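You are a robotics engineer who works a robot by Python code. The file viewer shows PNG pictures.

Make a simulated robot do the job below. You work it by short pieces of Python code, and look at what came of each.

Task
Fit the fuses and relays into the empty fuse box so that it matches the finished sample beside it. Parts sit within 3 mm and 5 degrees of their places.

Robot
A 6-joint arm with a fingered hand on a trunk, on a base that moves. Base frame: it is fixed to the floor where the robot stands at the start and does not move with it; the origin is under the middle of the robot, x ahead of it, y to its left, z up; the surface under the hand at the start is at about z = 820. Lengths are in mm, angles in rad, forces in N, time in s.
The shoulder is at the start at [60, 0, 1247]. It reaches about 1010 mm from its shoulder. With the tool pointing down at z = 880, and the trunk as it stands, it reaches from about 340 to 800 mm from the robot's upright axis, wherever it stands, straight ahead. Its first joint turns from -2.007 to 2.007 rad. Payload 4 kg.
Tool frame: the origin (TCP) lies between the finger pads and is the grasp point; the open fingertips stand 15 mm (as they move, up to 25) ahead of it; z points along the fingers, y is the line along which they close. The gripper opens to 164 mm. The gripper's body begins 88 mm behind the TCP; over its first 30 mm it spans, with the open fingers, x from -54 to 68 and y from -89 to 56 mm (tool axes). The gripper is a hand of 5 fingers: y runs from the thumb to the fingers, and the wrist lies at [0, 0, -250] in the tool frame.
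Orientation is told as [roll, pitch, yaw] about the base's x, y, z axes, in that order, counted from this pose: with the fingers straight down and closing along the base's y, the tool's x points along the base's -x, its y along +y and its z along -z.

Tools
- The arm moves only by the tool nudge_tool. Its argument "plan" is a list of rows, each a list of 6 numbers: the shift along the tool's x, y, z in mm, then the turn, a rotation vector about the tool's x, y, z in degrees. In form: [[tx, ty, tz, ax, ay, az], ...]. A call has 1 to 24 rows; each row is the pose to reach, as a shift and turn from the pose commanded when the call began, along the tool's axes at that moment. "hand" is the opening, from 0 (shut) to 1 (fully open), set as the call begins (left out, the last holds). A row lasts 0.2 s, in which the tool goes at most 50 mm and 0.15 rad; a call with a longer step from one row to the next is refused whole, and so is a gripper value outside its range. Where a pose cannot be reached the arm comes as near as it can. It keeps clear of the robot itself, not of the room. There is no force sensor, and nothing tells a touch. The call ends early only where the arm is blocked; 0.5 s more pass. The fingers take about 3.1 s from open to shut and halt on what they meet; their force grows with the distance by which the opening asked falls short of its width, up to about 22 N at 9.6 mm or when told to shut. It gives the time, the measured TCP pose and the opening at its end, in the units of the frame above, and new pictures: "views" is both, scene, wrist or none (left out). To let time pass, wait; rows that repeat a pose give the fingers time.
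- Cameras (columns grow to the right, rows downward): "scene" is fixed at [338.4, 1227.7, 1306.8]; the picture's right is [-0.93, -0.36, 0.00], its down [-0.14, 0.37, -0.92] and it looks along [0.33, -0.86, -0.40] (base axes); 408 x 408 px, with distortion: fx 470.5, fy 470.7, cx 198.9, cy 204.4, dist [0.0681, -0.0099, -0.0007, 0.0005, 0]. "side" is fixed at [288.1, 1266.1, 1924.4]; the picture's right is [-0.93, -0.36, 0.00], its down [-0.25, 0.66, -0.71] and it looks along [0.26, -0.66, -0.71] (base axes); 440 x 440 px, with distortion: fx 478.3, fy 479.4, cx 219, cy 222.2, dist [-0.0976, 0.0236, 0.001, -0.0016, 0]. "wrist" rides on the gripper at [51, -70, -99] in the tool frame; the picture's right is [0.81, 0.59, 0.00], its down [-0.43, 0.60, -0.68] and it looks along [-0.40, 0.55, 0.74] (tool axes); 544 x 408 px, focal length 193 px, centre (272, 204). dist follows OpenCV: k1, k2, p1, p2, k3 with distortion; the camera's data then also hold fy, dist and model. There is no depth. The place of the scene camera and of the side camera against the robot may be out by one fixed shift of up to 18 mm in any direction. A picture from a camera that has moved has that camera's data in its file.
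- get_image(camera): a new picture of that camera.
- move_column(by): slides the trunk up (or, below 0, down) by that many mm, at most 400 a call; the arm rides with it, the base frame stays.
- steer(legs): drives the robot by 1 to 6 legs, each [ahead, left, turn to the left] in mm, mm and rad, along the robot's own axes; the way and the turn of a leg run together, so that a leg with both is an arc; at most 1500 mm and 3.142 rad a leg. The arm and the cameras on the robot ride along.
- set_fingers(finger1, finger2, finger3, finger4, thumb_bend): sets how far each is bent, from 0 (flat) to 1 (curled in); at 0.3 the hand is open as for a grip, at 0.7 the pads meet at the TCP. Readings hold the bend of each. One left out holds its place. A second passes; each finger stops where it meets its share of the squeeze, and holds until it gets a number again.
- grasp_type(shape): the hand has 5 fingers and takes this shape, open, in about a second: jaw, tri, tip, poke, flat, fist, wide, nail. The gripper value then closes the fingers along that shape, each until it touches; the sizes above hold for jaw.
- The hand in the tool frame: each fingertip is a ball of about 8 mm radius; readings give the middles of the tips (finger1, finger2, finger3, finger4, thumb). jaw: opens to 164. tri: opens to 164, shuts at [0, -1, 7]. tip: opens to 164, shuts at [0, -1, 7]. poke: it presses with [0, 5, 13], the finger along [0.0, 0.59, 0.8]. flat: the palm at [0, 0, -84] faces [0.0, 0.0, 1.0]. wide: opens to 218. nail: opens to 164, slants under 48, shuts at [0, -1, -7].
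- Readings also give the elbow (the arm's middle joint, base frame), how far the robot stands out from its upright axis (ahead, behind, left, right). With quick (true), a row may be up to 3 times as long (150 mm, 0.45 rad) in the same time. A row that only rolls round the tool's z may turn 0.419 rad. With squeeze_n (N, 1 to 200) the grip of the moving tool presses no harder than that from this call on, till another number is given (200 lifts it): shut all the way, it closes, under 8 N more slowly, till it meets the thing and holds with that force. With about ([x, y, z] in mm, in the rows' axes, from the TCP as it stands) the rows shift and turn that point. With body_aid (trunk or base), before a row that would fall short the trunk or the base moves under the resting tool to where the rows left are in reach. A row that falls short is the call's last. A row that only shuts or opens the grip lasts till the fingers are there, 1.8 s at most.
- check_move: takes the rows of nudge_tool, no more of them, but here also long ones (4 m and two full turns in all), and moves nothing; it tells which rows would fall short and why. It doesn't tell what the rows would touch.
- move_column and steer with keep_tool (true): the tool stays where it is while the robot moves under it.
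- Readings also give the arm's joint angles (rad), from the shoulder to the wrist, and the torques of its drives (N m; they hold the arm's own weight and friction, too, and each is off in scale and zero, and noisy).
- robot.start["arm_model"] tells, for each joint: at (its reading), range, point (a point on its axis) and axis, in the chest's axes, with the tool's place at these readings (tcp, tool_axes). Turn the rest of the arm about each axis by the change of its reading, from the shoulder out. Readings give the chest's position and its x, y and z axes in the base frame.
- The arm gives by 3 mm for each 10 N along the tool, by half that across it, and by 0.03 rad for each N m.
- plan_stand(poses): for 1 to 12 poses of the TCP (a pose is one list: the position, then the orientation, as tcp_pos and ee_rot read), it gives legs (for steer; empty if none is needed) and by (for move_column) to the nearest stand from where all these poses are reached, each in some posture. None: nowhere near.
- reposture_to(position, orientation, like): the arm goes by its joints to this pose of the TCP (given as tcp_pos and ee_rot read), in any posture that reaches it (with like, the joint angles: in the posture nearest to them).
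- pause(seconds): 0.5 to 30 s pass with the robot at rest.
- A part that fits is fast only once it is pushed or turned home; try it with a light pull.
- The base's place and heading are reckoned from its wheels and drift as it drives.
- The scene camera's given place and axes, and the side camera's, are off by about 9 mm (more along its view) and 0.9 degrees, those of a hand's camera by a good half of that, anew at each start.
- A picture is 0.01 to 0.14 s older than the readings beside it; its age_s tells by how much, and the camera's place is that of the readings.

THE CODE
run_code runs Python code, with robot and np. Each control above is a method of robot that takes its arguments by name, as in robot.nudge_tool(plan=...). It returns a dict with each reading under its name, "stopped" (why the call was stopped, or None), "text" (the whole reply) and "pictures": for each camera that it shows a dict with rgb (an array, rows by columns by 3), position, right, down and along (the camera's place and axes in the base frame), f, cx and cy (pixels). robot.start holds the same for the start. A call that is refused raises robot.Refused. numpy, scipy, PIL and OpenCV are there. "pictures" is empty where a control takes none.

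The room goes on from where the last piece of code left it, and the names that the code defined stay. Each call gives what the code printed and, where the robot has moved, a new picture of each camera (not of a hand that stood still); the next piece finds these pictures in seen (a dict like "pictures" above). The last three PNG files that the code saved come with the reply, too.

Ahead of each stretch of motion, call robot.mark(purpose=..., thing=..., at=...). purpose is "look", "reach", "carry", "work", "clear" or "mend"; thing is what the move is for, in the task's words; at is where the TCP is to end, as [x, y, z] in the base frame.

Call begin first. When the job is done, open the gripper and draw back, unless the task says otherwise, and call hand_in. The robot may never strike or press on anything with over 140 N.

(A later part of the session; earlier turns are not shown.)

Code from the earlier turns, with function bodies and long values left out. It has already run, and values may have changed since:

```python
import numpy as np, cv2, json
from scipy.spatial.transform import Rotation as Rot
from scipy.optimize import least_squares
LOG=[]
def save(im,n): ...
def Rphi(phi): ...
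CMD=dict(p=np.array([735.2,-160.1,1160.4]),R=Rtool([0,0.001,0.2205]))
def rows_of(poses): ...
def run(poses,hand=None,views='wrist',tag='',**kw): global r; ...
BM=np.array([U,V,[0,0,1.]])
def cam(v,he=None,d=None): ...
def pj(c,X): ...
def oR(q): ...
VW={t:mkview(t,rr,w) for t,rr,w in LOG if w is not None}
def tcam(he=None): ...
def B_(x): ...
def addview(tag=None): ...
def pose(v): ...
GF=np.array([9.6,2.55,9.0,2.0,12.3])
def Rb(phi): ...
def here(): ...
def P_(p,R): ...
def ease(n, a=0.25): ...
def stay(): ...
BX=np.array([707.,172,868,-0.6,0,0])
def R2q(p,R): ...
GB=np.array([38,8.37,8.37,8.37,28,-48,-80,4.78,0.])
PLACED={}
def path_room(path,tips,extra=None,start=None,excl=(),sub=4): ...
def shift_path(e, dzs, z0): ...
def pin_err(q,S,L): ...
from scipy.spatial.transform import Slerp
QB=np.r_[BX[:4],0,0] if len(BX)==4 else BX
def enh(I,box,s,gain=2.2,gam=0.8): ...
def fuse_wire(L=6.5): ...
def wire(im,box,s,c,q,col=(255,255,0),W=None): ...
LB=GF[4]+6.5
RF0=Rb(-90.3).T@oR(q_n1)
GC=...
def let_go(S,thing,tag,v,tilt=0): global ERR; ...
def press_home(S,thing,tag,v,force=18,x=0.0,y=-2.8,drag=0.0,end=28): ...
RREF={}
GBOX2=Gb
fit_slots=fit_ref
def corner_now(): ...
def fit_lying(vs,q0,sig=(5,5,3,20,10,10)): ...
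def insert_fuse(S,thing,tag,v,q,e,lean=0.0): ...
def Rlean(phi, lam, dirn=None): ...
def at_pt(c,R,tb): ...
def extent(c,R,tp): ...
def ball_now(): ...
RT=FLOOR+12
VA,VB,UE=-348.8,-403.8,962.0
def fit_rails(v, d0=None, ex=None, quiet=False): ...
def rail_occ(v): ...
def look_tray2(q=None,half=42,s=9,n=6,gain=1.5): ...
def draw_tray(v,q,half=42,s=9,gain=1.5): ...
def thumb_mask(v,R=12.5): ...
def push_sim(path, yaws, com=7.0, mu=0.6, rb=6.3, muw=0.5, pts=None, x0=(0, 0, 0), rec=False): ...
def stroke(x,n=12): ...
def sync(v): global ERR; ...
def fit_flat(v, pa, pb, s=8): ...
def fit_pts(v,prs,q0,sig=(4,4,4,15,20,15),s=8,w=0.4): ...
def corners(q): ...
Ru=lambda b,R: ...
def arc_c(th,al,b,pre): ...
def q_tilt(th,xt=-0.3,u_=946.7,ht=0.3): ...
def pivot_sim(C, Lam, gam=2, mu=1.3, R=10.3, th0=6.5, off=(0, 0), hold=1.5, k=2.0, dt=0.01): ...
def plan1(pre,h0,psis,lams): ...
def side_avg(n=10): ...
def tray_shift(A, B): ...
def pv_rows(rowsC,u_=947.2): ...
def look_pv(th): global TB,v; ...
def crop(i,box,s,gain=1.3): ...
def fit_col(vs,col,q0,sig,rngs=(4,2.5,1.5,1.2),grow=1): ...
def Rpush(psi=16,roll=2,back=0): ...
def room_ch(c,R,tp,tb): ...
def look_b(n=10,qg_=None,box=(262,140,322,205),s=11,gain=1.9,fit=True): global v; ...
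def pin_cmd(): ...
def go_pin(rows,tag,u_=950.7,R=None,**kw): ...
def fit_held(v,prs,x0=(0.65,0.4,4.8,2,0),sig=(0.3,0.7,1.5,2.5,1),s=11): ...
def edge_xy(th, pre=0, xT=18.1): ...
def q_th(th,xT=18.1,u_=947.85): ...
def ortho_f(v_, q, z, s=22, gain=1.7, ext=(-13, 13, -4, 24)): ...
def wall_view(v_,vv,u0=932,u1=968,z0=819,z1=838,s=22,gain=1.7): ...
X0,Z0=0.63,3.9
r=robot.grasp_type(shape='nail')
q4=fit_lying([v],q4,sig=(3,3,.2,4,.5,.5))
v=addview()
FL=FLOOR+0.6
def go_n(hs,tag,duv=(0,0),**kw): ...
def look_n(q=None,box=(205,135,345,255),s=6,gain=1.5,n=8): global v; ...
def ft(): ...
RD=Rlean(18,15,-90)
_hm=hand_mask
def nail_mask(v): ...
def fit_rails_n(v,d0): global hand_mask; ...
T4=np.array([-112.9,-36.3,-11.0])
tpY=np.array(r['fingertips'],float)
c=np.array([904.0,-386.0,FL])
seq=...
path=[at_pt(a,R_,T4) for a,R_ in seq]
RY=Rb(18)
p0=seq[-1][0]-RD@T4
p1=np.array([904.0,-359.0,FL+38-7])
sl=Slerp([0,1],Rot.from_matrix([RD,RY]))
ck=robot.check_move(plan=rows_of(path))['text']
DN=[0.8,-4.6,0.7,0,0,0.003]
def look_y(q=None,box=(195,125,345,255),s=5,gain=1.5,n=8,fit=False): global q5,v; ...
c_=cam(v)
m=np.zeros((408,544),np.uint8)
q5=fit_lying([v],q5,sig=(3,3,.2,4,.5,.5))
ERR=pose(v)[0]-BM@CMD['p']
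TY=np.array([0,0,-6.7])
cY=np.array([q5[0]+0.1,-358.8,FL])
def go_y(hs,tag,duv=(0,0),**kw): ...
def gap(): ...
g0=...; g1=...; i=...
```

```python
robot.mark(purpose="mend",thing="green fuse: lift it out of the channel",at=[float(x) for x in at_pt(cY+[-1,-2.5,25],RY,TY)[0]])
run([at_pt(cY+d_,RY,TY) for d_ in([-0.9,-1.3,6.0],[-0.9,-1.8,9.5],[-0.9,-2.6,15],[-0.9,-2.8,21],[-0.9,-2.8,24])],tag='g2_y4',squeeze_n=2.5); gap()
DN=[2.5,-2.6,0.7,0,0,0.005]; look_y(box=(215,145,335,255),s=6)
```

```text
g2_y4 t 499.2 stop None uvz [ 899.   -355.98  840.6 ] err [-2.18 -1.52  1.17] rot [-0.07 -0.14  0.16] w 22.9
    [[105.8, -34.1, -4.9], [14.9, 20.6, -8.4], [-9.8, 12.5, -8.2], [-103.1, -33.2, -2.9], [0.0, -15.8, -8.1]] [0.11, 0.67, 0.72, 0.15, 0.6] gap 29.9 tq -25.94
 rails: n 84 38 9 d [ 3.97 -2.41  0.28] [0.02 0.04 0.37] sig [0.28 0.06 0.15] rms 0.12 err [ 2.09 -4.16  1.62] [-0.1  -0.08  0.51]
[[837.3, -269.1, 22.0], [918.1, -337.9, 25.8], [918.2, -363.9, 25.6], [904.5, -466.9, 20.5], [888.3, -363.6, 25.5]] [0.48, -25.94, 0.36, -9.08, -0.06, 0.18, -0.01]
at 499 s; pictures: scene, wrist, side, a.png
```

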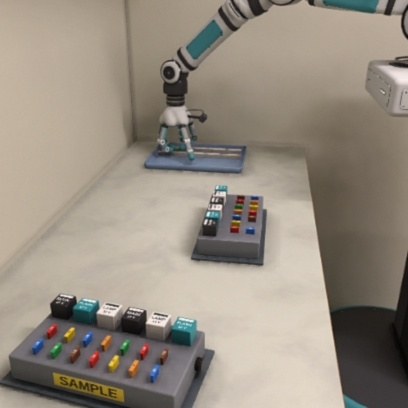

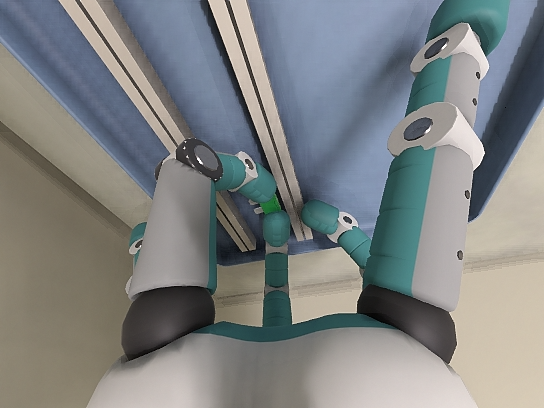

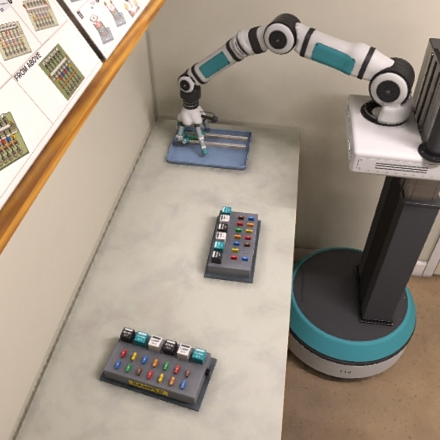

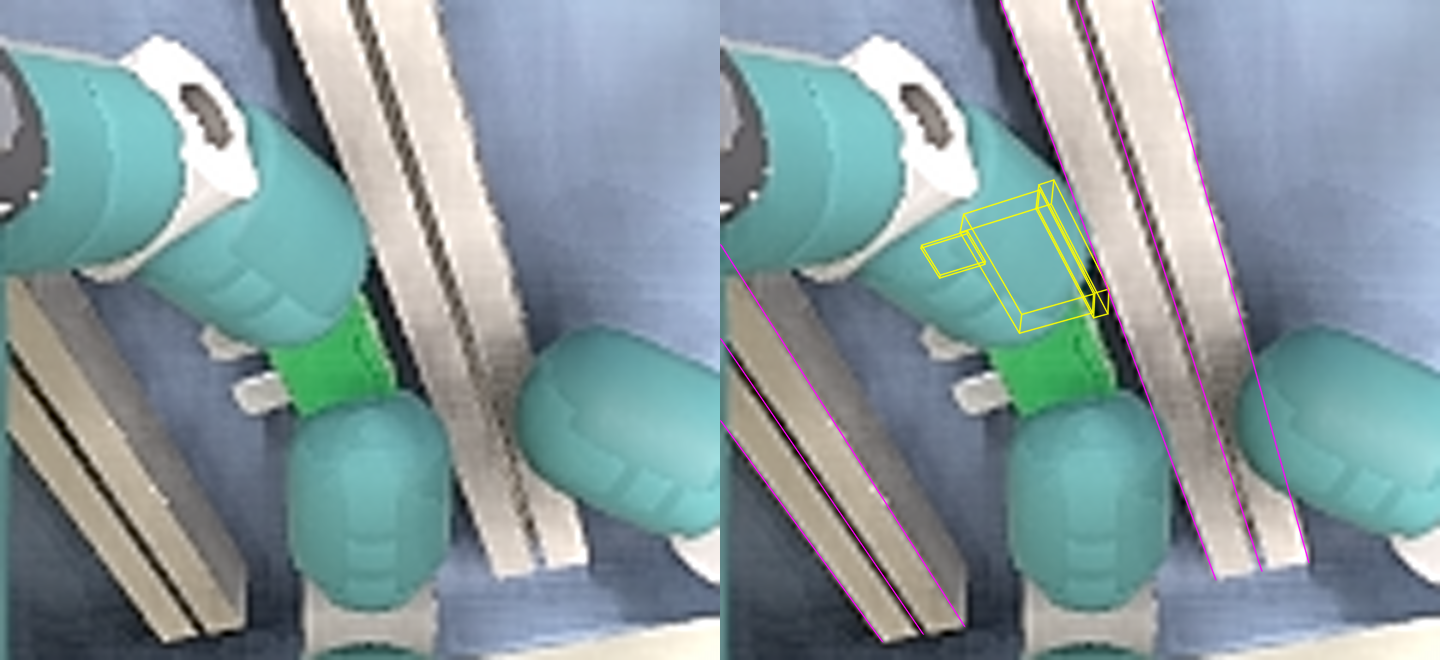

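```python
v0=v; im=np.mean([robot.get_image(camera='wrist')['pictures']['wrist']['rgb'] for _ in range(10)],0).astype(np.float32)
box=np.array([242,182,292,228]); A=enh(im,box,16,1.5)
B=enh(VW['g2_n4']['img'],np.array([262,165,302,205]),18,1.5)[:A.shape[0]]; B=np.pad(B,((0,A.shape[0]-B.shape[0]),(0,0),(0,0)))
save(np.hstack([A,B]),'a.png'); v['box']=box; v['img']=v['avg']=im
print(r['fingertips'],r['time'],robot.get_image(camera='wrist').get('time'))
```

```text
[[105.8, -34.1, -4.9], [14.9, 20.6, -8.4], [-9.8, 12.5, -8.2], [-103.1, -33.2, -2.9], [0.0, -15.8, -8.1]] 499.2 None
at 499 s; pictures: a.png
```

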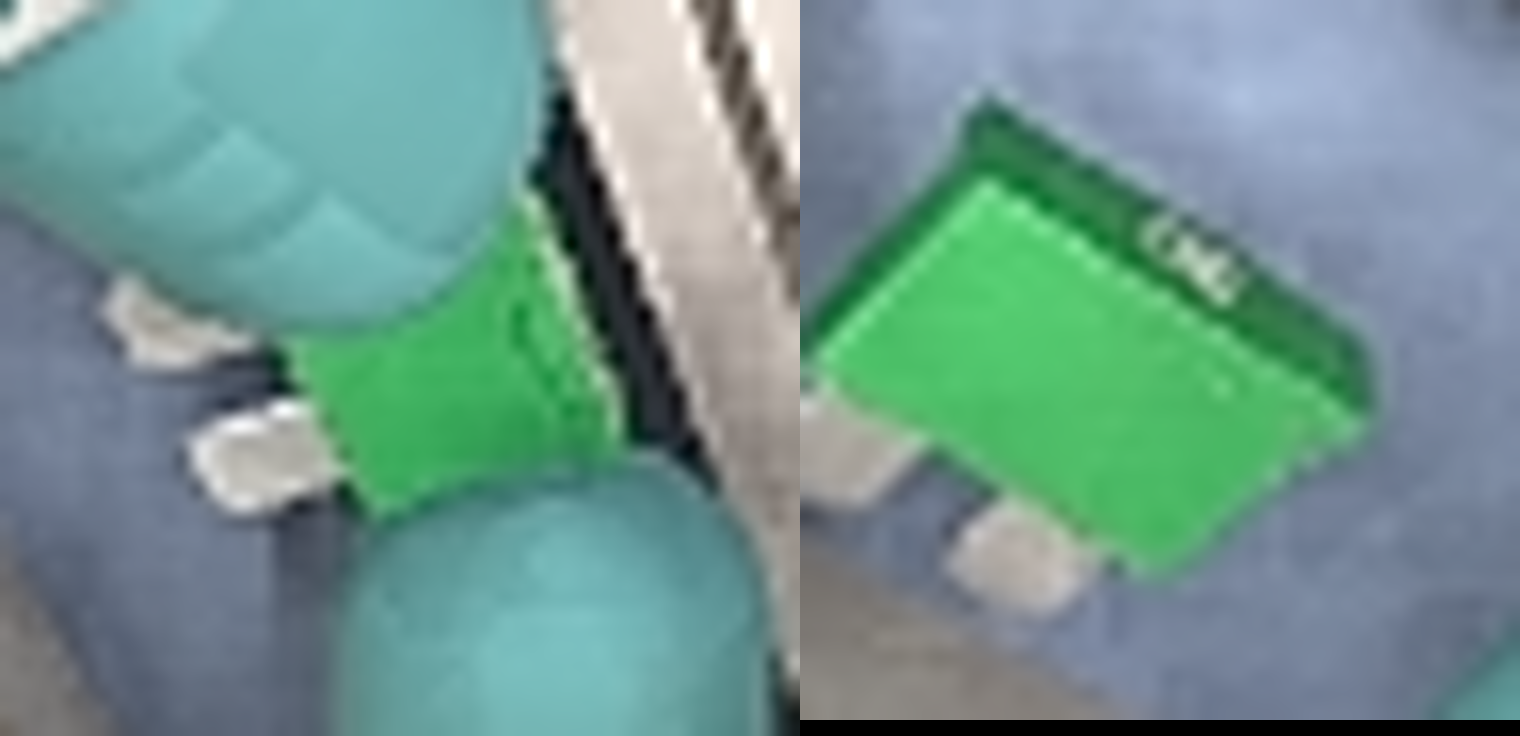

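```python
import inspect
ims=[robot.get_image(camera='wrist') for _ in range(6)]
rr=ims[-1]
av=np.mean([i['pictures']['wrist']['rgb'] for i in ims],0).astype(np.float32)
save(cv2.resize(av.astype(np.uint8),None,fx=2,fy=2,interpolation=cv2.INTER_CUBIC),'a.png')
save(enh(av,np.array([232,172,302,238]),14,1.3),'b.png')
print(r['text'])
print(here(),ERR)
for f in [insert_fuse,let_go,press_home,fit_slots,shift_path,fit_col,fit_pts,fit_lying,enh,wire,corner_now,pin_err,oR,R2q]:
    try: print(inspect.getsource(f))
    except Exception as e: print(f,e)
print(GF,GC,RF0,LB)
```

```text
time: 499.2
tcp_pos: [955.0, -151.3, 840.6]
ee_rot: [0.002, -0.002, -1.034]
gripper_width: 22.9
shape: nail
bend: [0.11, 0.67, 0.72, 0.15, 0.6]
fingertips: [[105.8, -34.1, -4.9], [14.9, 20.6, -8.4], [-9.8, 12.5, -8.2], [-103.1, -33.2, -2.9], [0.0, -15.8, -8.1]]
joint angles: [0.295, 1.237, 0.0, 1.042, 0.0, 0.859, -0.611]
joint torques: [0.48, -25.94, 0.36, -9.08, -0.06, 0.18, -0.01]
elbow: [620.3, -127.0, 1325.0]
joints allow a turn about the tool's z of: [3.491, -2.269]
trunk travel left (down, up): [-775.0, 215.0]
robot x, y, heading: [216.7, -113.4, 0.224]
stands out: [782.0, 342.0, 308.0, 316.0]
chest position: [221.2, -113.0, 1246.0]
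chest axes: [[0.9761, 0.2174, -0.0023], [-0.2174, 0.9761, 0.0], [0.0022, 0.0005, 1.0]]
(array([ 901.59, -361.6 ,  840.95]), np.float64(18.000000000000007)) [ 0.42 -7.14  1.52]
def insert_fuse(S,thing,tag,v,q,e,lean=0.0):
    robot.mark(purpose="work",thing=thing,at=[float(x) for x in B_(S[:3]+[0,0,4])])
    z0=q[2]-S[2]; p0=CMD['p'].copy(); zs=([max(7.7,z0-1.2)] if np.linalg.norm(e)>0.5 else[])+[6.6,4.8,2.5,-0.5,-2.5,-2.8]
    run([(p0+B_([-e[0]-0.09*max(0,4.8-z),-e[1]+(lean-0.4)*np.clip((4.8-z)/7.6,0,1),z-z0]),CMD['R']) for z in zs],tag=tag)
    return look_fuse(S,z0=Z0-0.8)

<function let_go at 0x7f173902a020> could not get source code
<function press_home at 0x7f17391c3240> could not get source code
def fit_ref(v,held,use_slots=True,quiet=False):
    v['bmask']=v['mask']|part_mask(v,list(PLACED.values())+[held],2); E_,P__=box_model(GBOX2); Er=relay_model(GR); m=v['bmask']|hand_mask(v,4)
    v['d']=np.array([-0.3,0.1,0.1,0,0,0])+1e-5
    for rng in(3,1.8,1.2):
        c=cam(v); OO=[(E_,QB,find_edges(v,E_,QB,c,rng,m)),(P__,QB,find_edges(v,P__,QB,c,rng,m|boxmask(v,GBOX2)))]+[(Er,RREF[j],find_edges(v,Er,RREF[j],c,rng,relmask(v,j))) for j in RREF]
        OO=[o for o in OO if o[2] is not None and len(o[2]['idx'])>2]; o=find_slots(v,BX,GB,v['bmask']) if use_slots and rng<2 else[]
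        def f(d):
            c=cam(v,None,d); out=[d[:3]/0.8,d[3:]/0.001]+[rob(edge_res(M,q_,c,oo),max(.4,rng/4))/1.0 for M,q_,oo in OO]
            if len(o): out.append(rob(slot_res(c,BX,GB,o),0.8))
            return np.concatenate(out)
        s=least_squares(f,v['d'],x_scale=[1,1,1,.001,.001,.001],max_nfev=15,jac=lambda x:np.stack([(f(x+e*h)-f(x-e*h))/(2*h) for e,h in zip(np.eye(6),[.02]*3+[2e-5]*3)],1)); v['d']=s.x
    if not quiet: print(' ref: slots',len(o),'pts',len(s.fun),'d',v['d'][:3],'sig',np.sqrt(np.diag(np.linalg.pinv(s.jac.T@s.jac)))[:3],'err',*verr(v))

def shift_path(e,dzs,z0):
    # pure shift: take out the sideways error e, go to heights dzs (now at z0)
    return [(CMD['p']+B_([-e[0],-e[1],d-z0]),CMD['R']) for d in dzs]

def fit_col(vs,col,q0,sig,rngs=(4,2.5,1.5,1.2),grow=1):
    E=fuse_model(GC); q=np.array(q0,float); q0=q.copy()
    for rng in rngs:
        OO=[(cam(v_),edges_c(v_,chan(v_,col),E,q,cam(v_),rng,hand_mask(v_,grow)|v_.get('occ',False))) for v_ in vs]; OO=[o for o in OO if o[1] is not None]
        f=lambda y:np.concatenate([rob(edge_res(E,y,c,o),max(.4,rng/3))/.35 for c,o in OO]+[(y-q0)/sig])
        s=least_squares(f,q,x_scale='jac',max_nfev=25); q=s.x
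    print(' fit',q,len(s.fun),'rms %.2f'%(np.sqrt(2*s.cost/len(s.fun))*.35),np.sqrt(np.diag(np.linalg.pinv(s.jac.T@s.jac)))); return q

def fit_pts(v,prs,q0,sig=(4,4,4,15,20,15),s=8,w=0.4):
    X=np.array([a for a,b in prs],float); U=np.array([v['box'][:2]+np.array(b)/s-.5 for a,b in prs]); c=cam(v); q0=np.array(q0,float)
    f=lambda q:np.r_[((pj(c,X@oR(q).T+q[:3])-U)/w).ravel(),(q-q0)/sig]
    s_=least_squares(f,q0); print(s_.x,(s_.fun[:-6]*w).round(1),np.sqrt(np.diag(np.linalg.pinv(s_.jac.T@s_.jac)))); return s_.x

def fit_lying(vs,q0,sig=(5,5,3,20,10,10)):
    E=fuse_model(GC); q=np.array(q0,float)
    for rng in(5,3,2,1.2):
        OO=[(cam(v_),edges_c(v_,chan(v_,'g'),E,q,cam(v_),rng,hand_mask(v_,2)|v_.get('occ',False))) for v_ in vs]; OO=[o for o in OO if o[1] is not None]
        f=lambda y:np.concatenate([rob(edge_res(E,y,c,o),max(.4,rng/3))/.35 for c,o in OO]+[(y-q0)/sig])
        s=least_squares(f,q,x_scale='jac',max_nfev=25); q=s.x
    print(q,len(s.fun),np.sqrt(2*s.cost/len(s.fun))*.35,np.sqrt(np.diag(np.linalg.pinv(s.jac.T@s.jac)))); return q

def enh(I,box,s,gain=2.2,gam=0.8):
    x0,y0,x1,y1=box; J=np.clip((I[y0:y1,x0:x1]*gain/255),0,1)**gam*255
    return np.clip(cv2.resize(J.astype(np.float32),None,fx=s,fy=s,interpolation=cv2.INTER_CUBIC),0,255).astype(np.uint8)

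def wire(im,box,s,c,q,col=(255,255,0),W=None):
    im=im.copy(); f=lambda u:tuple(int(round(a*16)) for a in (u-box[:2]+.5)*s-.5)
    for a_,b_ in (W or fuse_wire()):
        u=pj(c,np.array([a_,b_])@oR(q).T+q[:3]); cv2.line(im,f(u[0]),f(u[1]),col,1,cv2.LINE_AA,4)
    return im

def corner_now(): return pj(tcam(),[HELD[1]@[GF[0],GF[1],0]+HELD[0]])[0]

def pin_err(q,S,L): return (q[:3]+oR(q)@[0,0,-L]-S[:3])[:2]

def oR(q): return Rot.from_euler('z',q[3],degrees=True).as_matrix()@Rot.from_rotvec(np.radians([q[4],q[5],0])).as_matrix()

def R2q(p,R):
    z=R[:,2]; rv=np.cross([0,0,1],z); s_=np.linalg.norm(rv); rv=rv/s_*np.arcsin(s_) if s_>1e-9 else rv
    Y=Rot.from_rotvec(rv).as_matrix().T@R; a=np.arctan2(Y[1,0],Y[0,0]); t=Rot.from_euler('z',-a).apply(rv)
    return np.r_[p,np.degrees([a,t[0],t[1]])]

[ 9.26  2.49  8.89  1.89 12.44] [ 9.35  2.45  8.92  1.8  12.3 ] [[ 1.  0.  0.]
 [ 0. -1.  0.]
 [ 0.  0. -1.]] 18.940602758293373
at 499 s; pictures: a.png, b.png
```

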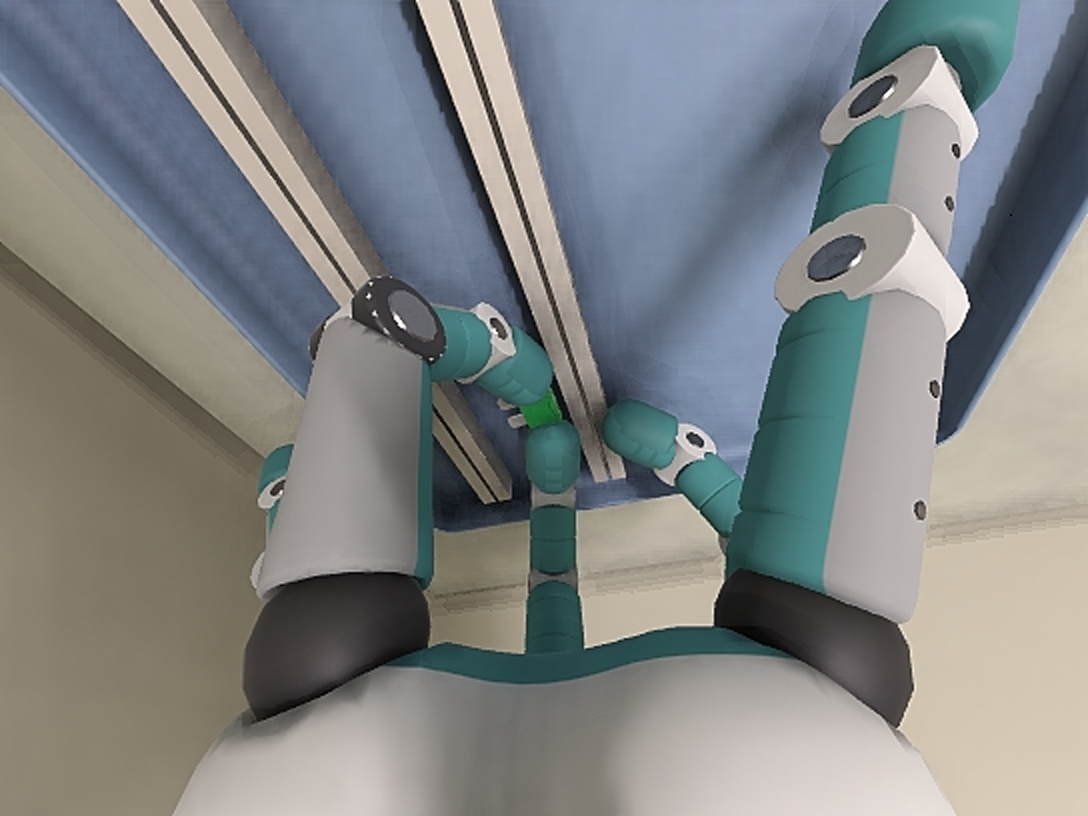

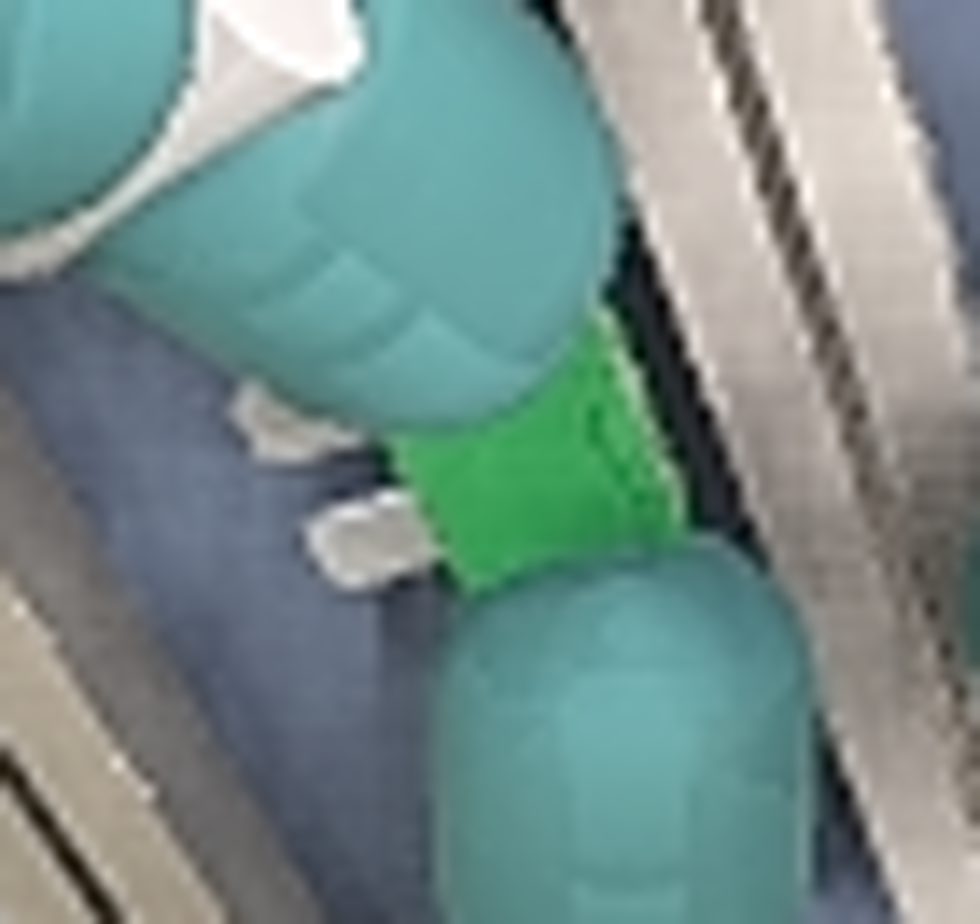

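```python
print(robot.start['arm_model'])
print('QB',QB,'GBOX2',GBOX2,'BX',BX,'GB',GB,'RREF',RREF,'X0,Z0',X0,Z0)
print({k_:v_[1].round(1).tolist() for k_,v_ in PLACED.items()})
a=robot.get_image(camera='scene')['pictures']['scene']['rgb']; b_=robot.get_image(camera='side')['pictures']['side']['rgb']
save(cv2.resize(a,None,fx=2.2,fy=2.2,interpolation=cv2.INTER_CUBIC),'a.png'); save(cv2.resize(b_,None,fx=2.2,fy=2.2,interpolation=cv2.INTER_CUBIC),'b.png')
```

```text
{'at': [0.35029, 0.16424, 0.0, 1.95564, -0.00017, 1.02154, -1.92108], 'range': [[-1.95477, 1.95477], [-0.31416, 2.70526], [0.0, 0.0], [0.03491, 2.56563], [-2.86234, 2.86234], [-1.41372, 1.41372], [-3.00197, 3.00197]], 'point': [[58.8, -0.4, -99.6], [58.7, -0.4, 0.4], [74.9, -6.4, 104.8], [148.7, -33.6, 342.1], [271.4, -78.4, 307.9], [491.8, -158.8, 164.6], [491.9, -158.8, 94.6]], 'axis': [[0.001, 0.0004, -1.0], [0.3432, 0.9393, 0.0007], [0.0, 0.0, 0.0], [0.3432, 0.9393, 0.0007], [0.8017, -0.2926, -0.5213], [0.3431, 0.9393, 0.0006], [0.001, 0.0002, -1.0]], 'slides': [False, False, False, False, False, False, False], 'tcp': [492.0, -158.8, -85.4], 'tool_axes': [[-1.0, 0.0001, -0.001], [0.0001, 1.0, 0.0002], [0.001, 0.0002, -1.0]]}
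QB [706.   172.05 864.98  -0.27   0.     0.  ] GBOX2 [ -98.41   23.38 -115.97  116.9     0.41 -109.7    33.65 -129.53  129.78  -39.23] BX [706.   172.05 864.98  -0.27   0.     0.  ] GB [ 38.     8.37   8.37   8.37  28.   -48.   -80.     4.78   0.  ] RREF {'R1': array([706.4 , 267.05, 889.93,  -0.53,   0.27,   0.86]), 'R2': array([706.35, 229.06, 889.98,   0.19,   0.08,   0.35]), 'R3': array([705.96, 191.1 , 889.82,  -0.32,   0.04,   0.54]), 'R4': array([705.77, 153.09, 889.37,   0.33,   0.15,   0.03]), 'R5': array([705.57, 115.6 , 890.31,  -0.2 ,   0.62,  -0.06]), 'R6': array([705.33,  77.45, 889.71,   0.17,   1.19,   0.47])} X0,Z0 0.63 3.9
{'R3': [706.1, 191.0, 889.8, -0.3, 0.0, 0.0], 'R6': [705.6, 77.0, 889.8, -0.3, 0.0, 0.0], 'R2': [706.3, 229.0, 889.8, -0.3, 0.0, 0.0], 'R5': [705.7, 115.0, 889.8, -0.3, 0.0, 0.0], 'R4': [705.9, 153.0, 889.8, -0.3, 0.0, 0.0], 'R1': [706.5, 267.0, 889.8, -0.3, 0.0, 0.0], 'F07': [657.6, 88.3, 877.4, -0.3, 0.0, 0.0], 'F06': [657.7, 116.3, 877.4, -0.3, 0.0, 0.0], 'F05': [657.9, 144.3, 877.4, -0.3, 0.0, 0.0], 'F04': [658.0, 172.3, 877.4, -0.3, 0.0, 0.0], 'F03': [658.1, 200.3, 877.4, -0.3, 0.0, 0.0], 'F02': [658.3, 228.3, 877.4, -0.3, 0.0, 0.0], 'F01': [658.4, 256.3, 877.4, -0.3, 0.0, 0.0], 'F17': [625.6, 88.4, 877.4, -0.3, 0.0, 0.0], 'F16': [625.7, 116.4, 877.4, -0.3, 0.0, 0.0], 'F15': [625.9, 144.4, 877.4, -0.3, 0.0, 0.0], 'F14': [626.0, 172.4, 877.4, -0.3, 0.0, 0.0], 'F13': [626.1, 200.4, 877.4, -0.3, 0.0, 0.0], 'F11': [626.4, 256.4, 877.4, -0.3, 0.0, 0.0]}
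at 499 s; pictures: a.png, b.png
```

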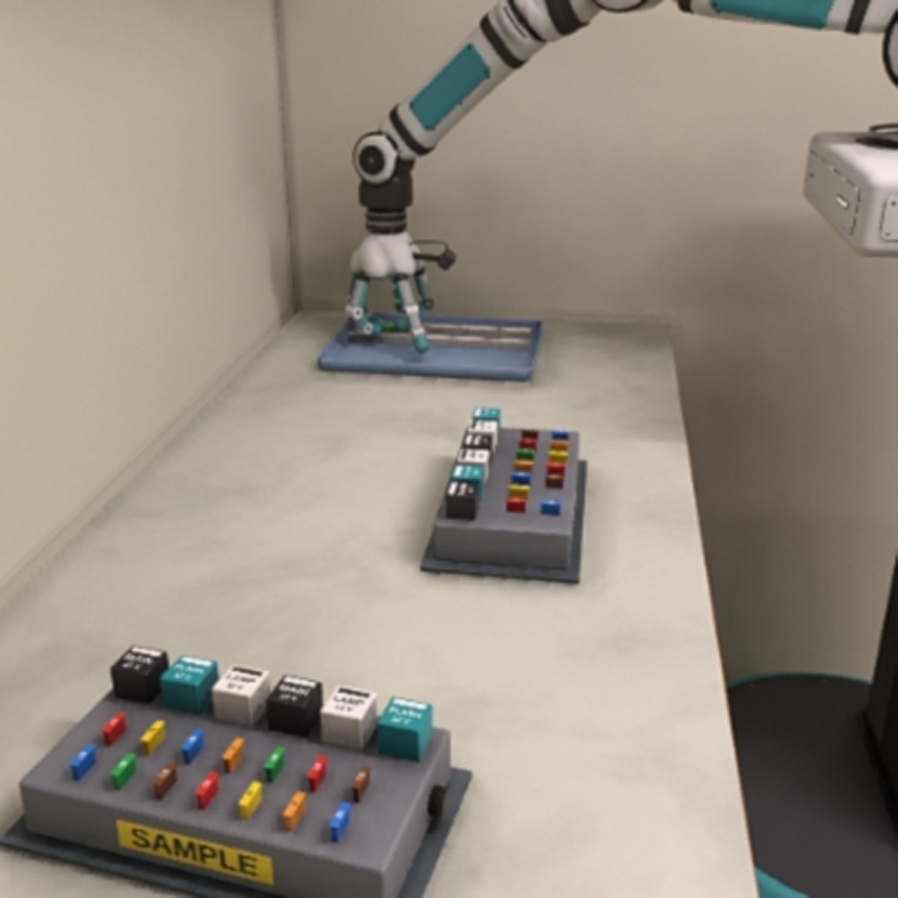

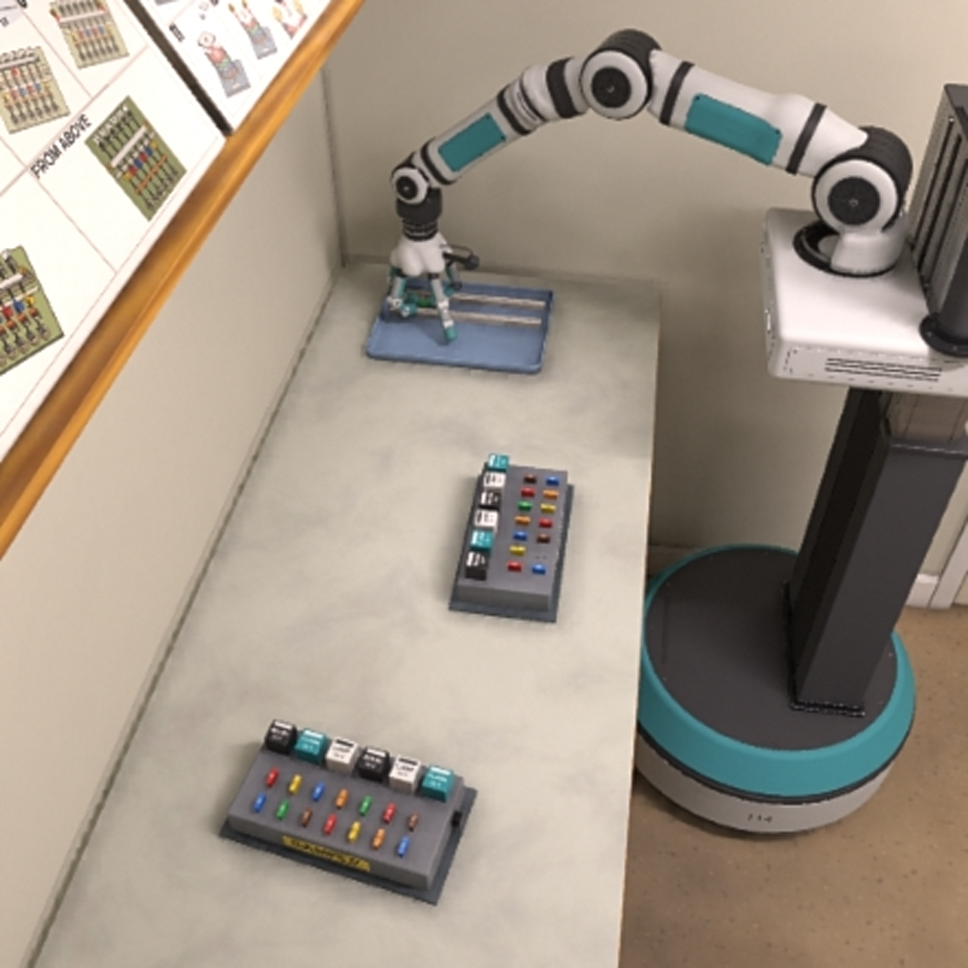

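```python
ps=robot.get_image(camera='side')['pictures']['side']
def bps(p,uv,z,K,dist):
    n=cv2.undistortPoints(np.array(uv,float).reshape(-1,1,2),K,np.array(dist)).reshape(-1,2)
    d=np.c_[n,np.ones(len(n))]@np.array([p['right'],p['down'],p['along']]); o=np.array(p['position'])
    return (o+d*((z-o[2])/d[:,2])[:,None])@BM.T
Ks=np.array([[478.3,0,219],[0,479.4,222.2],[0,0,1]]); ds=[-0.0976,0.0236,0.001,-0.0016,0]
f_=lambda pts,z: bps(ps,(np.array(pts)+.5)/2.2-.5,z,Ks,ds).round(0)
print('work box flange',f_([[449,607],[556,621],[575,487]],824))
print('sample flange',f_([[220,832],[437,904],[477,790]],824))
print('sample relays top',f_([[283,730],[438,774]],890))
print('bench front edge',f_([[660,283],[640,700],[620,960]],820))
v=addview('gheld'); v['img']=av; v['box']=np.array([232,172,302,238])
print(v['tips'])
```

```text
work box flange [[733. 305. 824.]
 [589. 307. 824.]
 [586.  53. 824.]]
sample flange [[933. 664. 824.]
 [676. 708. 824.]
 [654. 567. 824.]]
sample relays top [[879. 562. 890.]
 [694. 590. 890.]]
bench front edge [[ 475. -516.  820.]
 [ 473.  412.  820.]
 [ 477.  739.  820.]]
[[ 105.8  -34.1   -4.9]
 [  14.9   20.6   -8.4]
 [  -9.8   12.5   -8.2]
 [-103.1  -33.2   -2.9]
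 [   0.   -15.8   -8.1]]
at 499 s; pictures: none, as the robot has not moved
```

```python
def fit_hand_flat(v,lines,pts,s,x0=None,sig=(1.5,0.6,1.2,5,10,5)):
    # fuse flat in the thumb-f3 pinch; frame: e1 thumb->f3, e2 toward cap, e3 up (-z tool)
    t=v['tips']; mid=(t[2]+t[4])/2; e1=t[2]-t[4]; e1[2]=0; e1/=np.linalg.norm(e1); e3=np.array([0,0,-1.]); e2=np.cross(e1,e3)
    if e2[0]<0: e2=-e2
    Rf=np.c_[e1,np.cross(e2,e1),e2]; up=np.sign(Rf[:,1]@e3)
    x0=np.array([6.5,0,-6,0,0,0.]) if x0 is None else np.array(x0,float)
    def mk(x):
        Rr=Rot.from_rotvec(np.radians(x[3]*e3+x[4]*e1+x[5]*e2)).as_matrix()@Rf
        return mid+x[1]*e1+x[2]*e3+Rr[:,2]*x[0],Rr
    c=tcam(); px=lambda b:v['box'][:2]+np.array(b,float)/s-.5; sg=np.array([1,up,1])
    def f(x):
        p,R=mk(x); o=[]
        for (A,B),us in lines:
            a,b=pj(c,(np.array([A,B])*sg)@R.T+p); n=np.array([-(b-a)[1],(b-a)[0]])/np.linalg.norm(b-a)
            o+=[(px(u)-a)@n/0.35 for u in us]
        for A,u in pts: o+=list((pj(c,[R@(np.array(A)*sg)+p])[0]-px(u))/0.5)
        return np.r_[o,(x-x0)/sig]
    s_=least_squares(f,x0); print('s,along,up,yaw,tilt,rollcap',s_.x.round(2),'res',s_.fun.round(1),'sig',np.sqrt(np.diag(np.linalg.pinv(s_.jac.T@s_.jac))).round(2))
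    return mk(s_.x),up
def wire_t(im,box,s,H,col=(255,255,0)):
    return wire(im,box,s,tcam(),R2q(*H),col,W=fuse_wire()+[(a*[-1,1,1],b*[-1,1,1]) for a,b in fuse_wire()[-12:]])
lines=[(([-9,2.45,0],[9,2.45,0]),[(598,310),(640,420),(680,530)]),
       (([-9,1.85,-12.44],[9,1.85,-12.44]),[(388,440),(430,520),(465,588)])]
pts=[([4.78,0,-18.94],(322,562)),([-4.78,0,-18.94],(250,432))]
HG,up=fit_hand_flat(v,lines,pts,14); print(HG,up)
im=enh(av,v['box'],14,1.3); save(wire_t(im,v['box'],14,HG),'a.png')
# reach tests
def chk(poses):
    try: o=robot.check_move(plan=rows_of(poses)); print(o['text'][:600].replace('\n',' | '))
    except Exception as e: print('ERR',e)
p0=here()[0]
for name,fs in (('plus',[18,78,138,198]),('minus',[18,-42,-102,-162])):
    ps_=[P_(p0+[0,0,80],Rphi(18))]+[P_(a,Rphi(f)) for a,f in zip([[830,-250,940],[760,-150,940],[690,-30,940]],fs[1:3]+[fs[2]+(fs[3]-fs[2])*0.5])]+[P_([630,55,900],BM.T@Rlean(fs[3],17,-90))]
    print(name); chk(ps_)
```

```text
s,along,up,yaw,tilt,rollcap [ 6.61 -0.04 -6.66  0.75  0.06  1.05] res [-0.2  0.3  1.2 -0.5 -0.9 -1.1  0.6 -0.5  1.  -0.3  0.1 -0.1 -0.5  0.2  0.   0.2] sig [0.3  0.49 0.84 1.25 2.2  3.26]
(array([ 1.38,  0.39, -1.5 ]), array([[-0.31,  0.01,  0.95],
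       [ 0.95, -0.02,  0.31],
       [ 0.02,  1.  , -0.  ]])) -1.0
plus
would fall short: row 5 (row 5: joint 6 at its end (1 is at the shoulder); short by 66.0 mm and 0.401 rad; another posture of the arm reaches the last pose; with body_aid the robot looks for a place from which the rows are in reach) | fingertips at the last pose, as now bent (base frame): [[683.0, 125.0, 877.0], [590.0, 171.0, 900.0], [585.0, 196.0, 908.0], [578.0, 296.0, 933.0], [615.0, 202.0, 908.0]]
minus
would fall short: row 5 (row 5: joint 6 at its end (1 is at the shoulder); short by 27.0 mm and 1.344 rad; another posture of the arm reaches the last pose; with body_aid the robot looks for a place from which the rows are in reach) | fingertips at the last pose, as now bent (base frame): [[683.0, 125.0, 877.0], [590.0, 171.0, 900.0], [585.0, 196.0, 908.0], [578.0, 296.0, 933.0], [615.0, 202.0, 908.0]]
at 499 s; pictures: scene, wrist, side, a.png
```

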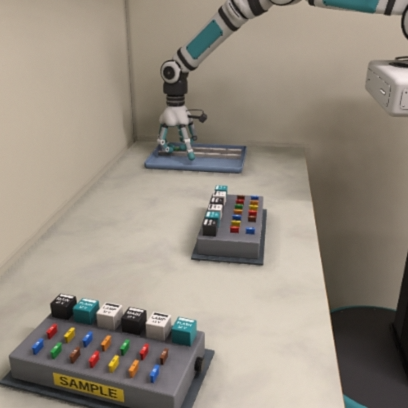

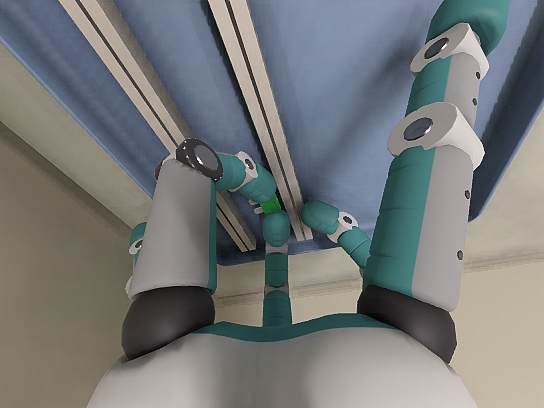

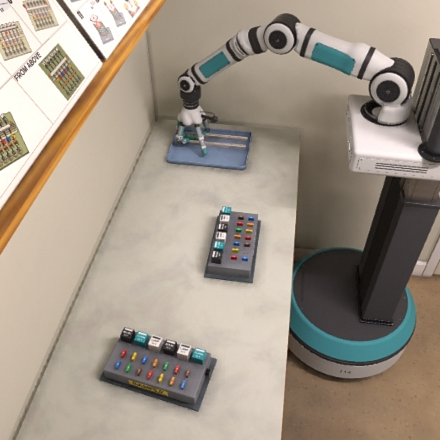

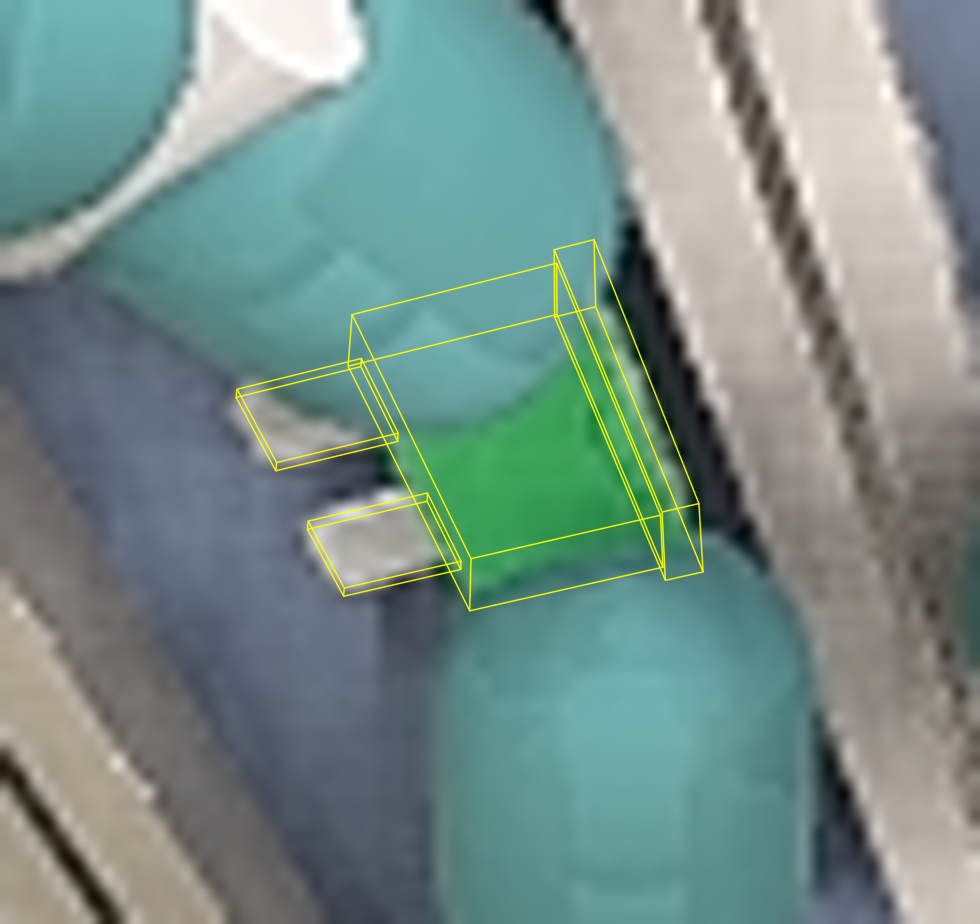

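```python
AM=robot.start['arm_model']; _at=np.array(AM['at']); _pt=np.array(AM['point']); _ax=np.array(AM['axis']); _rg=np.array(AM['range'])
def fk(j,rr=None):
    rr=rr or r; p=np.array(AM['tcp']); R=np.array(AM['tool_axes']).T; pts=[]
    for i in range(6,-1,-1):
        if i==2: continue
        Q=Rot.from_rotvec(_ax[i]/np.linalg.norm(_ax[i])*(j[i]-_at[i])).as_matrix(); p=Q@(p-_pt[i])+_pt[i]; R=Q@R
    C=np.array(rr['chest axes']).T
    return BM@(C@p+rr['chest position']),BM@C@R
def ik(p,R,j0):
    idx=[0,1,3,4,5,6]
    def full(x): j=np.zeros(7); j[idx]=x; return j
    def f(x): a,b=fk(full(x)); return np.r_[(a-p)/100,Rot.from_matrix(b@R.T).as_rotvec()]
    s=least_squares(f,np.array(j0)[idx]); return full(s.x),s.cost
def jpath(poses,j0=None):
    j=np.array(r['joint angles'] if j0 is None else j0); out=[]
    for p,R in poses: j,c=ik(BM@p,BM@R,j); out.append(j)
    return np.array(out)
def marg(J): J=np.atleast_2d(J); return np.degrees(np.minimum(J-_rg[:,0],_rg[:,1]-J).min(0))[[0,1,3,4,5,6]].round(0)
jn=np.array(r['joint angles']); print(fk(jn)[0],BM@np.array(r['tcp_pos']))
for site in([630,58,867],[706,66,892]):
  for tau in(0,5,10,14,17,20):
    j,c=ik(np.array(site),Rlean(198,tau,-90),[-0.3,0.5,0,2,0,0.8,-2.9]); print(site,tau,np.degrees(j).round(0),'%.1e'%c)
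print(np.degrees(_rg).round(0).T)
for nm,p,R,j6 in(('right, fingers below',[630,45,870],Rlean(-90,60,-90),2),('right, thumb below',[630,45,870],Rlean(90,60,-90),-1),('left 40',[628,297,872],Rlean(-90,40,90),2),('slot -90',[626,228,885],Rb(-90),2.5),('slot 90',[626,228,885],Rb(90),-0.7)):
    j,c=ik(np.array(p),R,[-0.3,0.5,0,2,0,0.8,j6]); print(nm,np.degrees(j).round(0),'%.1e'%c)
```

```text
[ 899.14 -356.81  840.63] [ 899.   -355.98  840.6 ]
[630, 58, 867] 0 [ -30.   42.    0.  118.   -0.   20. -168.] 1.1e-22
[630, 58, 867] 5 [ -27.   41.    0.  120.   15.   17. -185.] 5.4e-30
[630, 58, 867] 10 [ -25.   41.    0.  122.   35.   16. -207.] 2.9e-21
[630, 58, 867] 14 [ -22.   41.    0.  123.   51.   17. -225.] 3.3e-25
[630, 58, 867] 17 [ -21.   41.    0.  123.   61.   18. -236.] 7.2e-30
[630, 58, 867] 20 [ -19.   42.    0.  124.   69.   20. -245.] 3.4e-30
[706, 66, 892] 0 [ -26.   44.    0.  106.   -0.   30. -172.] 1.1e-24
[706, 66, 892] 5 [ -24.   43.    0.  108.   10.   27. -183.] 4.7e-20
[706, 66, 892] 10 [ -22.   43.    0.  109.   22.   26. -196.] 8.6e-29
[706, 66, 892] 14 [ -20.   43.    0.  110.   32.   25. -207.] 8.6e-23
[706, 66, 892] 17 [ -18.   43.    0.  111.   40.   26. -215.] 1.1e-18
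[706, 66, 892] 20 [ -17.   43.    0.  112.   47.   27. -223.] 1.4e-29
[[-112.  -18.    0.    2. -164.  -81. -172.]
 [ 112.  155.    0.  147.  164.   81.  172.]]
right, fingers below [  2.  59.   0. 119.  86.  60.   3.] 3.3e-31
right, thumb below [   2.   59.    0.  119.   86.   60. -177.] 3.7e-23
left 40 [-59.  86.   0.  35. -20.  95. 153.] 2.9e-21
slot -90 [-46.  48.   0.  99.  -0.  33. 136.] 2.8e-29
slot 90 [-46.  48.   0.  99.  -0.  33. -44.] 1.2e-29
at 499 s; pictures: none, as the robot has not moved
```

```python
ERR_TRAY=ERR.copy(); pn=BM@CMD['p']; ERR[:]=[-0.5,-1.9,0.3]
TAU=17.
capd=HG[1][:,2]; aG=np.degrees(np.arctan2(capd[1],capd[0])); print('cap azimuth in tool',aG)
PHG=-180+aG-0.27
RG=Rlean(PHG,TAU,-90.27); print('cap dir',RG@capd,'long axis',RG@HG[1][:,0])
VE=56.4; US=626.
def G_at(a,h,R=RG,u=US):
    # TCP for overhang a, fuse's underside h over the edge
    Rf=R@HG[1]; n=Rf[:,1]*np.sign(Rf[2,1]); c=np.array([u,VE,865+h])+Rf[:,2]*a+n*1.85
    return c-R@HG[0]
pH=G_at(3,22); print(pH)
p0=pn+ERR
def carry_path(p0,p1,f0,f1,n=26):
    out=[]; s=ease(n,0.12)
    t=np.arange(1,n+1)/n
    for si,ti in zip(s,t):
        sm=lambda x:(lambda y:y*y*(3-2*y))(np.clip(x,0,1))
        w=sm((ti-0.06)/0.94); p=p0+(p1-p0)*w
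        p[2]=p0[2]+(935-p0[2])*sm(ti/0.3)+(p1[2]-935)*sm((ti-0.78)/0.22)
        f=f0+(f1-f0)*np.clip((ti-0.05)/0.87,0,1)
        out.append(P_(p,BM.T@Rlean(f,TAU*sm((ti-0.2)/0.55),-90.27)))
    return out
path=carry_path(p0,pH+[0,-3,14],18,PHG,28)
rw=np.array(rows_of(path)); st=[(CMD['p'],CMD['R'])]+path
print('step',max(np.linalg.norm(a[0]-b[0]) for a,b in zip(st,st[1:])),max(Rot.from_matrix(a[1].T@b[1]).magnitude() for a,b in zip(st,st[1:])))
J=jpath(path); print(np.degrees(J).round(0)[::2],marg(J))
tp=np.array(r['fingertips']); tp[0]=[100,-33,6]; tp[3]=[-100,-33,6]
print(path_room(path,tp)); print('lowest tip',[round(float((BM@p+ERR+(tp@(BM@R).T))[:,2].min()-8)) for p,R in path])
print('at set-down',(G_at(3,0)+tp@RG.T).round(1))
print([(t_,rr_['gripper_width'],[rr_['fingertips'][i] for i in(0,1,2,4)]) for t_,rr_,_ in LOG if rr_.get('shape')=='tri'][-60::3])
```

```text
cap azimuth in tool 18.349620267854025
cap dir [-0.   -0.96 -0.29] long axis [-1.    0.01 -0.02]
[625.89  54.8  886.88]
step 28.009565126807363 0.13209049594667716
[[ 17.  71.   0.  59.   0.  50. -35.]
 [ 16.  67.   0.  62.   0.  50. -23.]
 [ 15.  61.   0.  68.   0.  50.  -7.]
 [ 14.  55.   0.  76.   1.  49.   9.]
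 [ 12.  50.   0.  84.   3.  46.  24.]
 [ 10.  47.   0.  92.   7.  43.  38.]
 [  7.  43.   0.  99.  13.  39.  51.]
 [  4.  39.   0. 107.  19.  36.  63.]
 [  0.  37.   0. 113.  26.  33.  74.]
 [ -4.  34.   0. 118.  33.  30.  87.]
 [ -9.  32.   0. 122.  38.  28. 101.]
 [-14.  32.   0. 125.  42.  25. 117.]
 [-18.  33.   0. 126.  47.  22. 130.]
 [-20.  35.   0. 126.  52.  20. 132.]] [ 92.  50.  21. 111.  31.  38.]
{'rail0': (4.9, 'row', 0.2, 'finger', 5)}
lowest tip [829, 839, 854, 870, 887, 902, 913, 919, 919, 918, 918, 919, 920, 922, 925, 928, 926, 923, 919, 916, 912, 908, 901, 892, 881, 871, 865, 862]
at set-down [[688.3 -24.6 834.4]
 [610.9  32.7 866.9]
 [611.   57.6 874.3]
 [626.2 157.3 889.9]
 [640.9  57.1 874.1]]
[('y2_t', 5.8, [[89.6, -29.1, 5.1], [5.9, 7.1, 5.7], [-5.6, 6.8, 5.0], [0.4, -7.3, 4.9]]), ('y2_pr', 0.0, [[92.8, -31.4, 2.8], [5.6, 5.3, 11.0], [-6.4, 5.4, 10.3], [0.1, -1.5, 5.2]]), ('r3_l', 7.2, [[96.5, -31.5, 3.0], [5.6, 7.2, 5.2], [-7.4, 6.5, 5.4], [0.2, -9.6, 5.1]]), ('r3_r', 16.4, [[101.4, -32.7, -2.0], [9.2, 10.4, 6.3], [-8.8, 10.5, 6.0], [0.1, -14.8, 5.4]]), ('b2_g', 22.0, [[112.2, -35.1, -9.5], [11.1, 15.1, 6.9], [-10.7, 15.3, 7.1], [0.5, -18.9, 6.0]]), ('b2_r', 15.5, [[112.8, -35.8, -10.0], [9.5, 11.6, 5.9], [-8.9, 10.7, 6.2], [-1.0, -14.1, 6.0]]), ('o1_g', 20.2, [[112.0, -35.7, -9.8], [11.0, 15.2, 6.5], [-10.3, 14.9, 6.8], [-0.1, -17.6, 6.8]]), ('o1_t', 6.4, [[98.8, -31.3, -0.1], [6.1, 7.3, 5.0], [-5.5, 6.9, 4.4], [-0.3, -7.2, 5.7]]), ('o1_pr2', 0.0, [[104.9, -34.1, -3.8], [6.2, 7.5, 12.8], [-4.3, 7.6, 12.2], [0.1, -1.5, 3.4]]), ('y1_l', 7.4, [[100.3, -34.1, -1.3], [6.7, 8.2, 5.4], [-7.4, 7.7, 6.0], [-0.5, -8.2, 5.7]]), ('y1_pr', 0.0, [[102.9, -33.2, -2.2], [4.7, 9.0, 11.0], [-5.7, 8.8, 8.2], [0.4, -1.2, 4.9]]), ('r2_l', 5.7, [[100.7, -32.9, 0.6],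 [6.7, 7.0, 6.2], [-6.0, 7.4, 5.8], [0.1, -9.6, 6.4]]), ('r2_pr', 0.0, [[104.2, -33.5, -2.9], [5.6, 8.2, 9.4], [-5.8, 9.2, 8.8], [-0.4, -1.4, 5.3]]), ('n2_g2', 20.3, [[113.3, -36.7, -10.7], [10.7, 15.4, 6.8], [-11.1, 16.1, 6.1], [-0.7, -18.8, 7.0]]), ('n2_r', 17.4, [[111.8, -35.9, -11.2], [10.0, 10.1, 5.6], [-8.8, 11.2, 4.6], [0.0, -13.2, 5.2]]), ('g2_up', 20.1, [[110.9, -36.1, -8.1], [10.9, 15.8, 7.0], [-11.1, 15.3, 7.4], [0.1, -19.1, 7.0]]), ('b1_l', 5.7, [[94.1, -31.0, 3.1], [5.4, 7.9, 6.8], [-7.3, 8.2, 5.6], [1.0, -8.8, 5.4]]), ('g2_b3', 5.1, [[89.2, -29.1, 5.2], [5.7, 6.9, 5.7], [-5.5, 6.8, 6.4], [0.3, -6.6, 5.1]]), ('g2_dr3', 5.1, [[89.2, -29.1, 5.2], [5.5, 7.0, 6.5], [-6.3, 6.7, 5.2], [0.3, -6.6, 5.1]]), ('b1_pr', 0.0, [[99.9, -31.5, 0.5], [7.4, 3.2, 10.2], [-3.8, 3.4, 9.6], [0.5, -4.6, 5.6]])]
at 499 s; pictures: none, as the robot has not moved
```

```python
TAU=14.; RG=Rlean(PHG,TAU,-90.27); pH=G_at(3,22,RG)
sm=lambda x:(lambda y:y*y*(3-2*y))(np.clip(x,0,1))
path=[]
for i in range(1,25):
    ti=i/24; w=sm((ti-0.04)/0.93); p=p0+(pH-p0)*w
    p[2]=p0[2]+(925-p0[2])*sm((ti+0.03)/0.33)+(pH[2]-925)*sm((ti-0.72)/0.28)
    f=18+(PHG-18)*np.clip((i-1.3)/22.2,0,1)
    path.append(P_(p,BM.T@Rlean(f,TAU*sm((ti-0.2)/0.55),-90.27)))
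st=[(CMD['p'],CMD['R'])]+path
print('step',max(np.linalg.norm(a[0]-b[0]) for a,b in zip(st,st[1:])),max(Rot.from_matrix(a[1].T@b[1]).magnitude() for a,b in zip(st,st[1:])))
J=jpath(path); rm=path_room(path,tp); print(marg(J),rm,[round(float((BM@p+ERR+(tp@(BM@R).T))[:,2].min()-8)) for p,R in path])
assert marg(J).min()>10 and all(x[0]>2 for x in rm.values())
robot.mark(purpose="mend",thing="green fuse",at=[float(x) for x in B_(G_at(3,0,RG)-ERR)])
run(path,tag='ge_h'); gap(); v=addview()
save(cv2.resize(v['rgb'],None,fx=2,fy=2,interpolation=cv2.INTER_CUBIC),'a.png')
```

```text
step 33.173629363267366 0.14413421444683325
[ 90.  51.  22. 117.  31.  32.] {'rail0': (6.4, 'row', 0.2, 'finger', 5)} [836, 849, 864, 880, 895, 905, 910, 909, 908, 908, 909, 910, 913, 916, 917, 914, 911, 906, 898, 887, 875, 864, 856, 853]
ge_h t 504.4 stop None uvz [626.26  56.75 887.9 ] err [-0.13  0.05  1.23] rot [-0.31 -0.09  0.04] w 22.9
    [[107.4, -34.8, -5.4], [14.9, 20.6, -8.4], [-9.8, 12.5, -8.2], [-103.1, -33.2, -2.9], [0.0, -17.1, -8.2]] [0.11, 0.67, 0.72, 0.15, 0.6] gap 31.2 tq -16.52
at 504 s; pictures: scene, wrist, side, a.png
```

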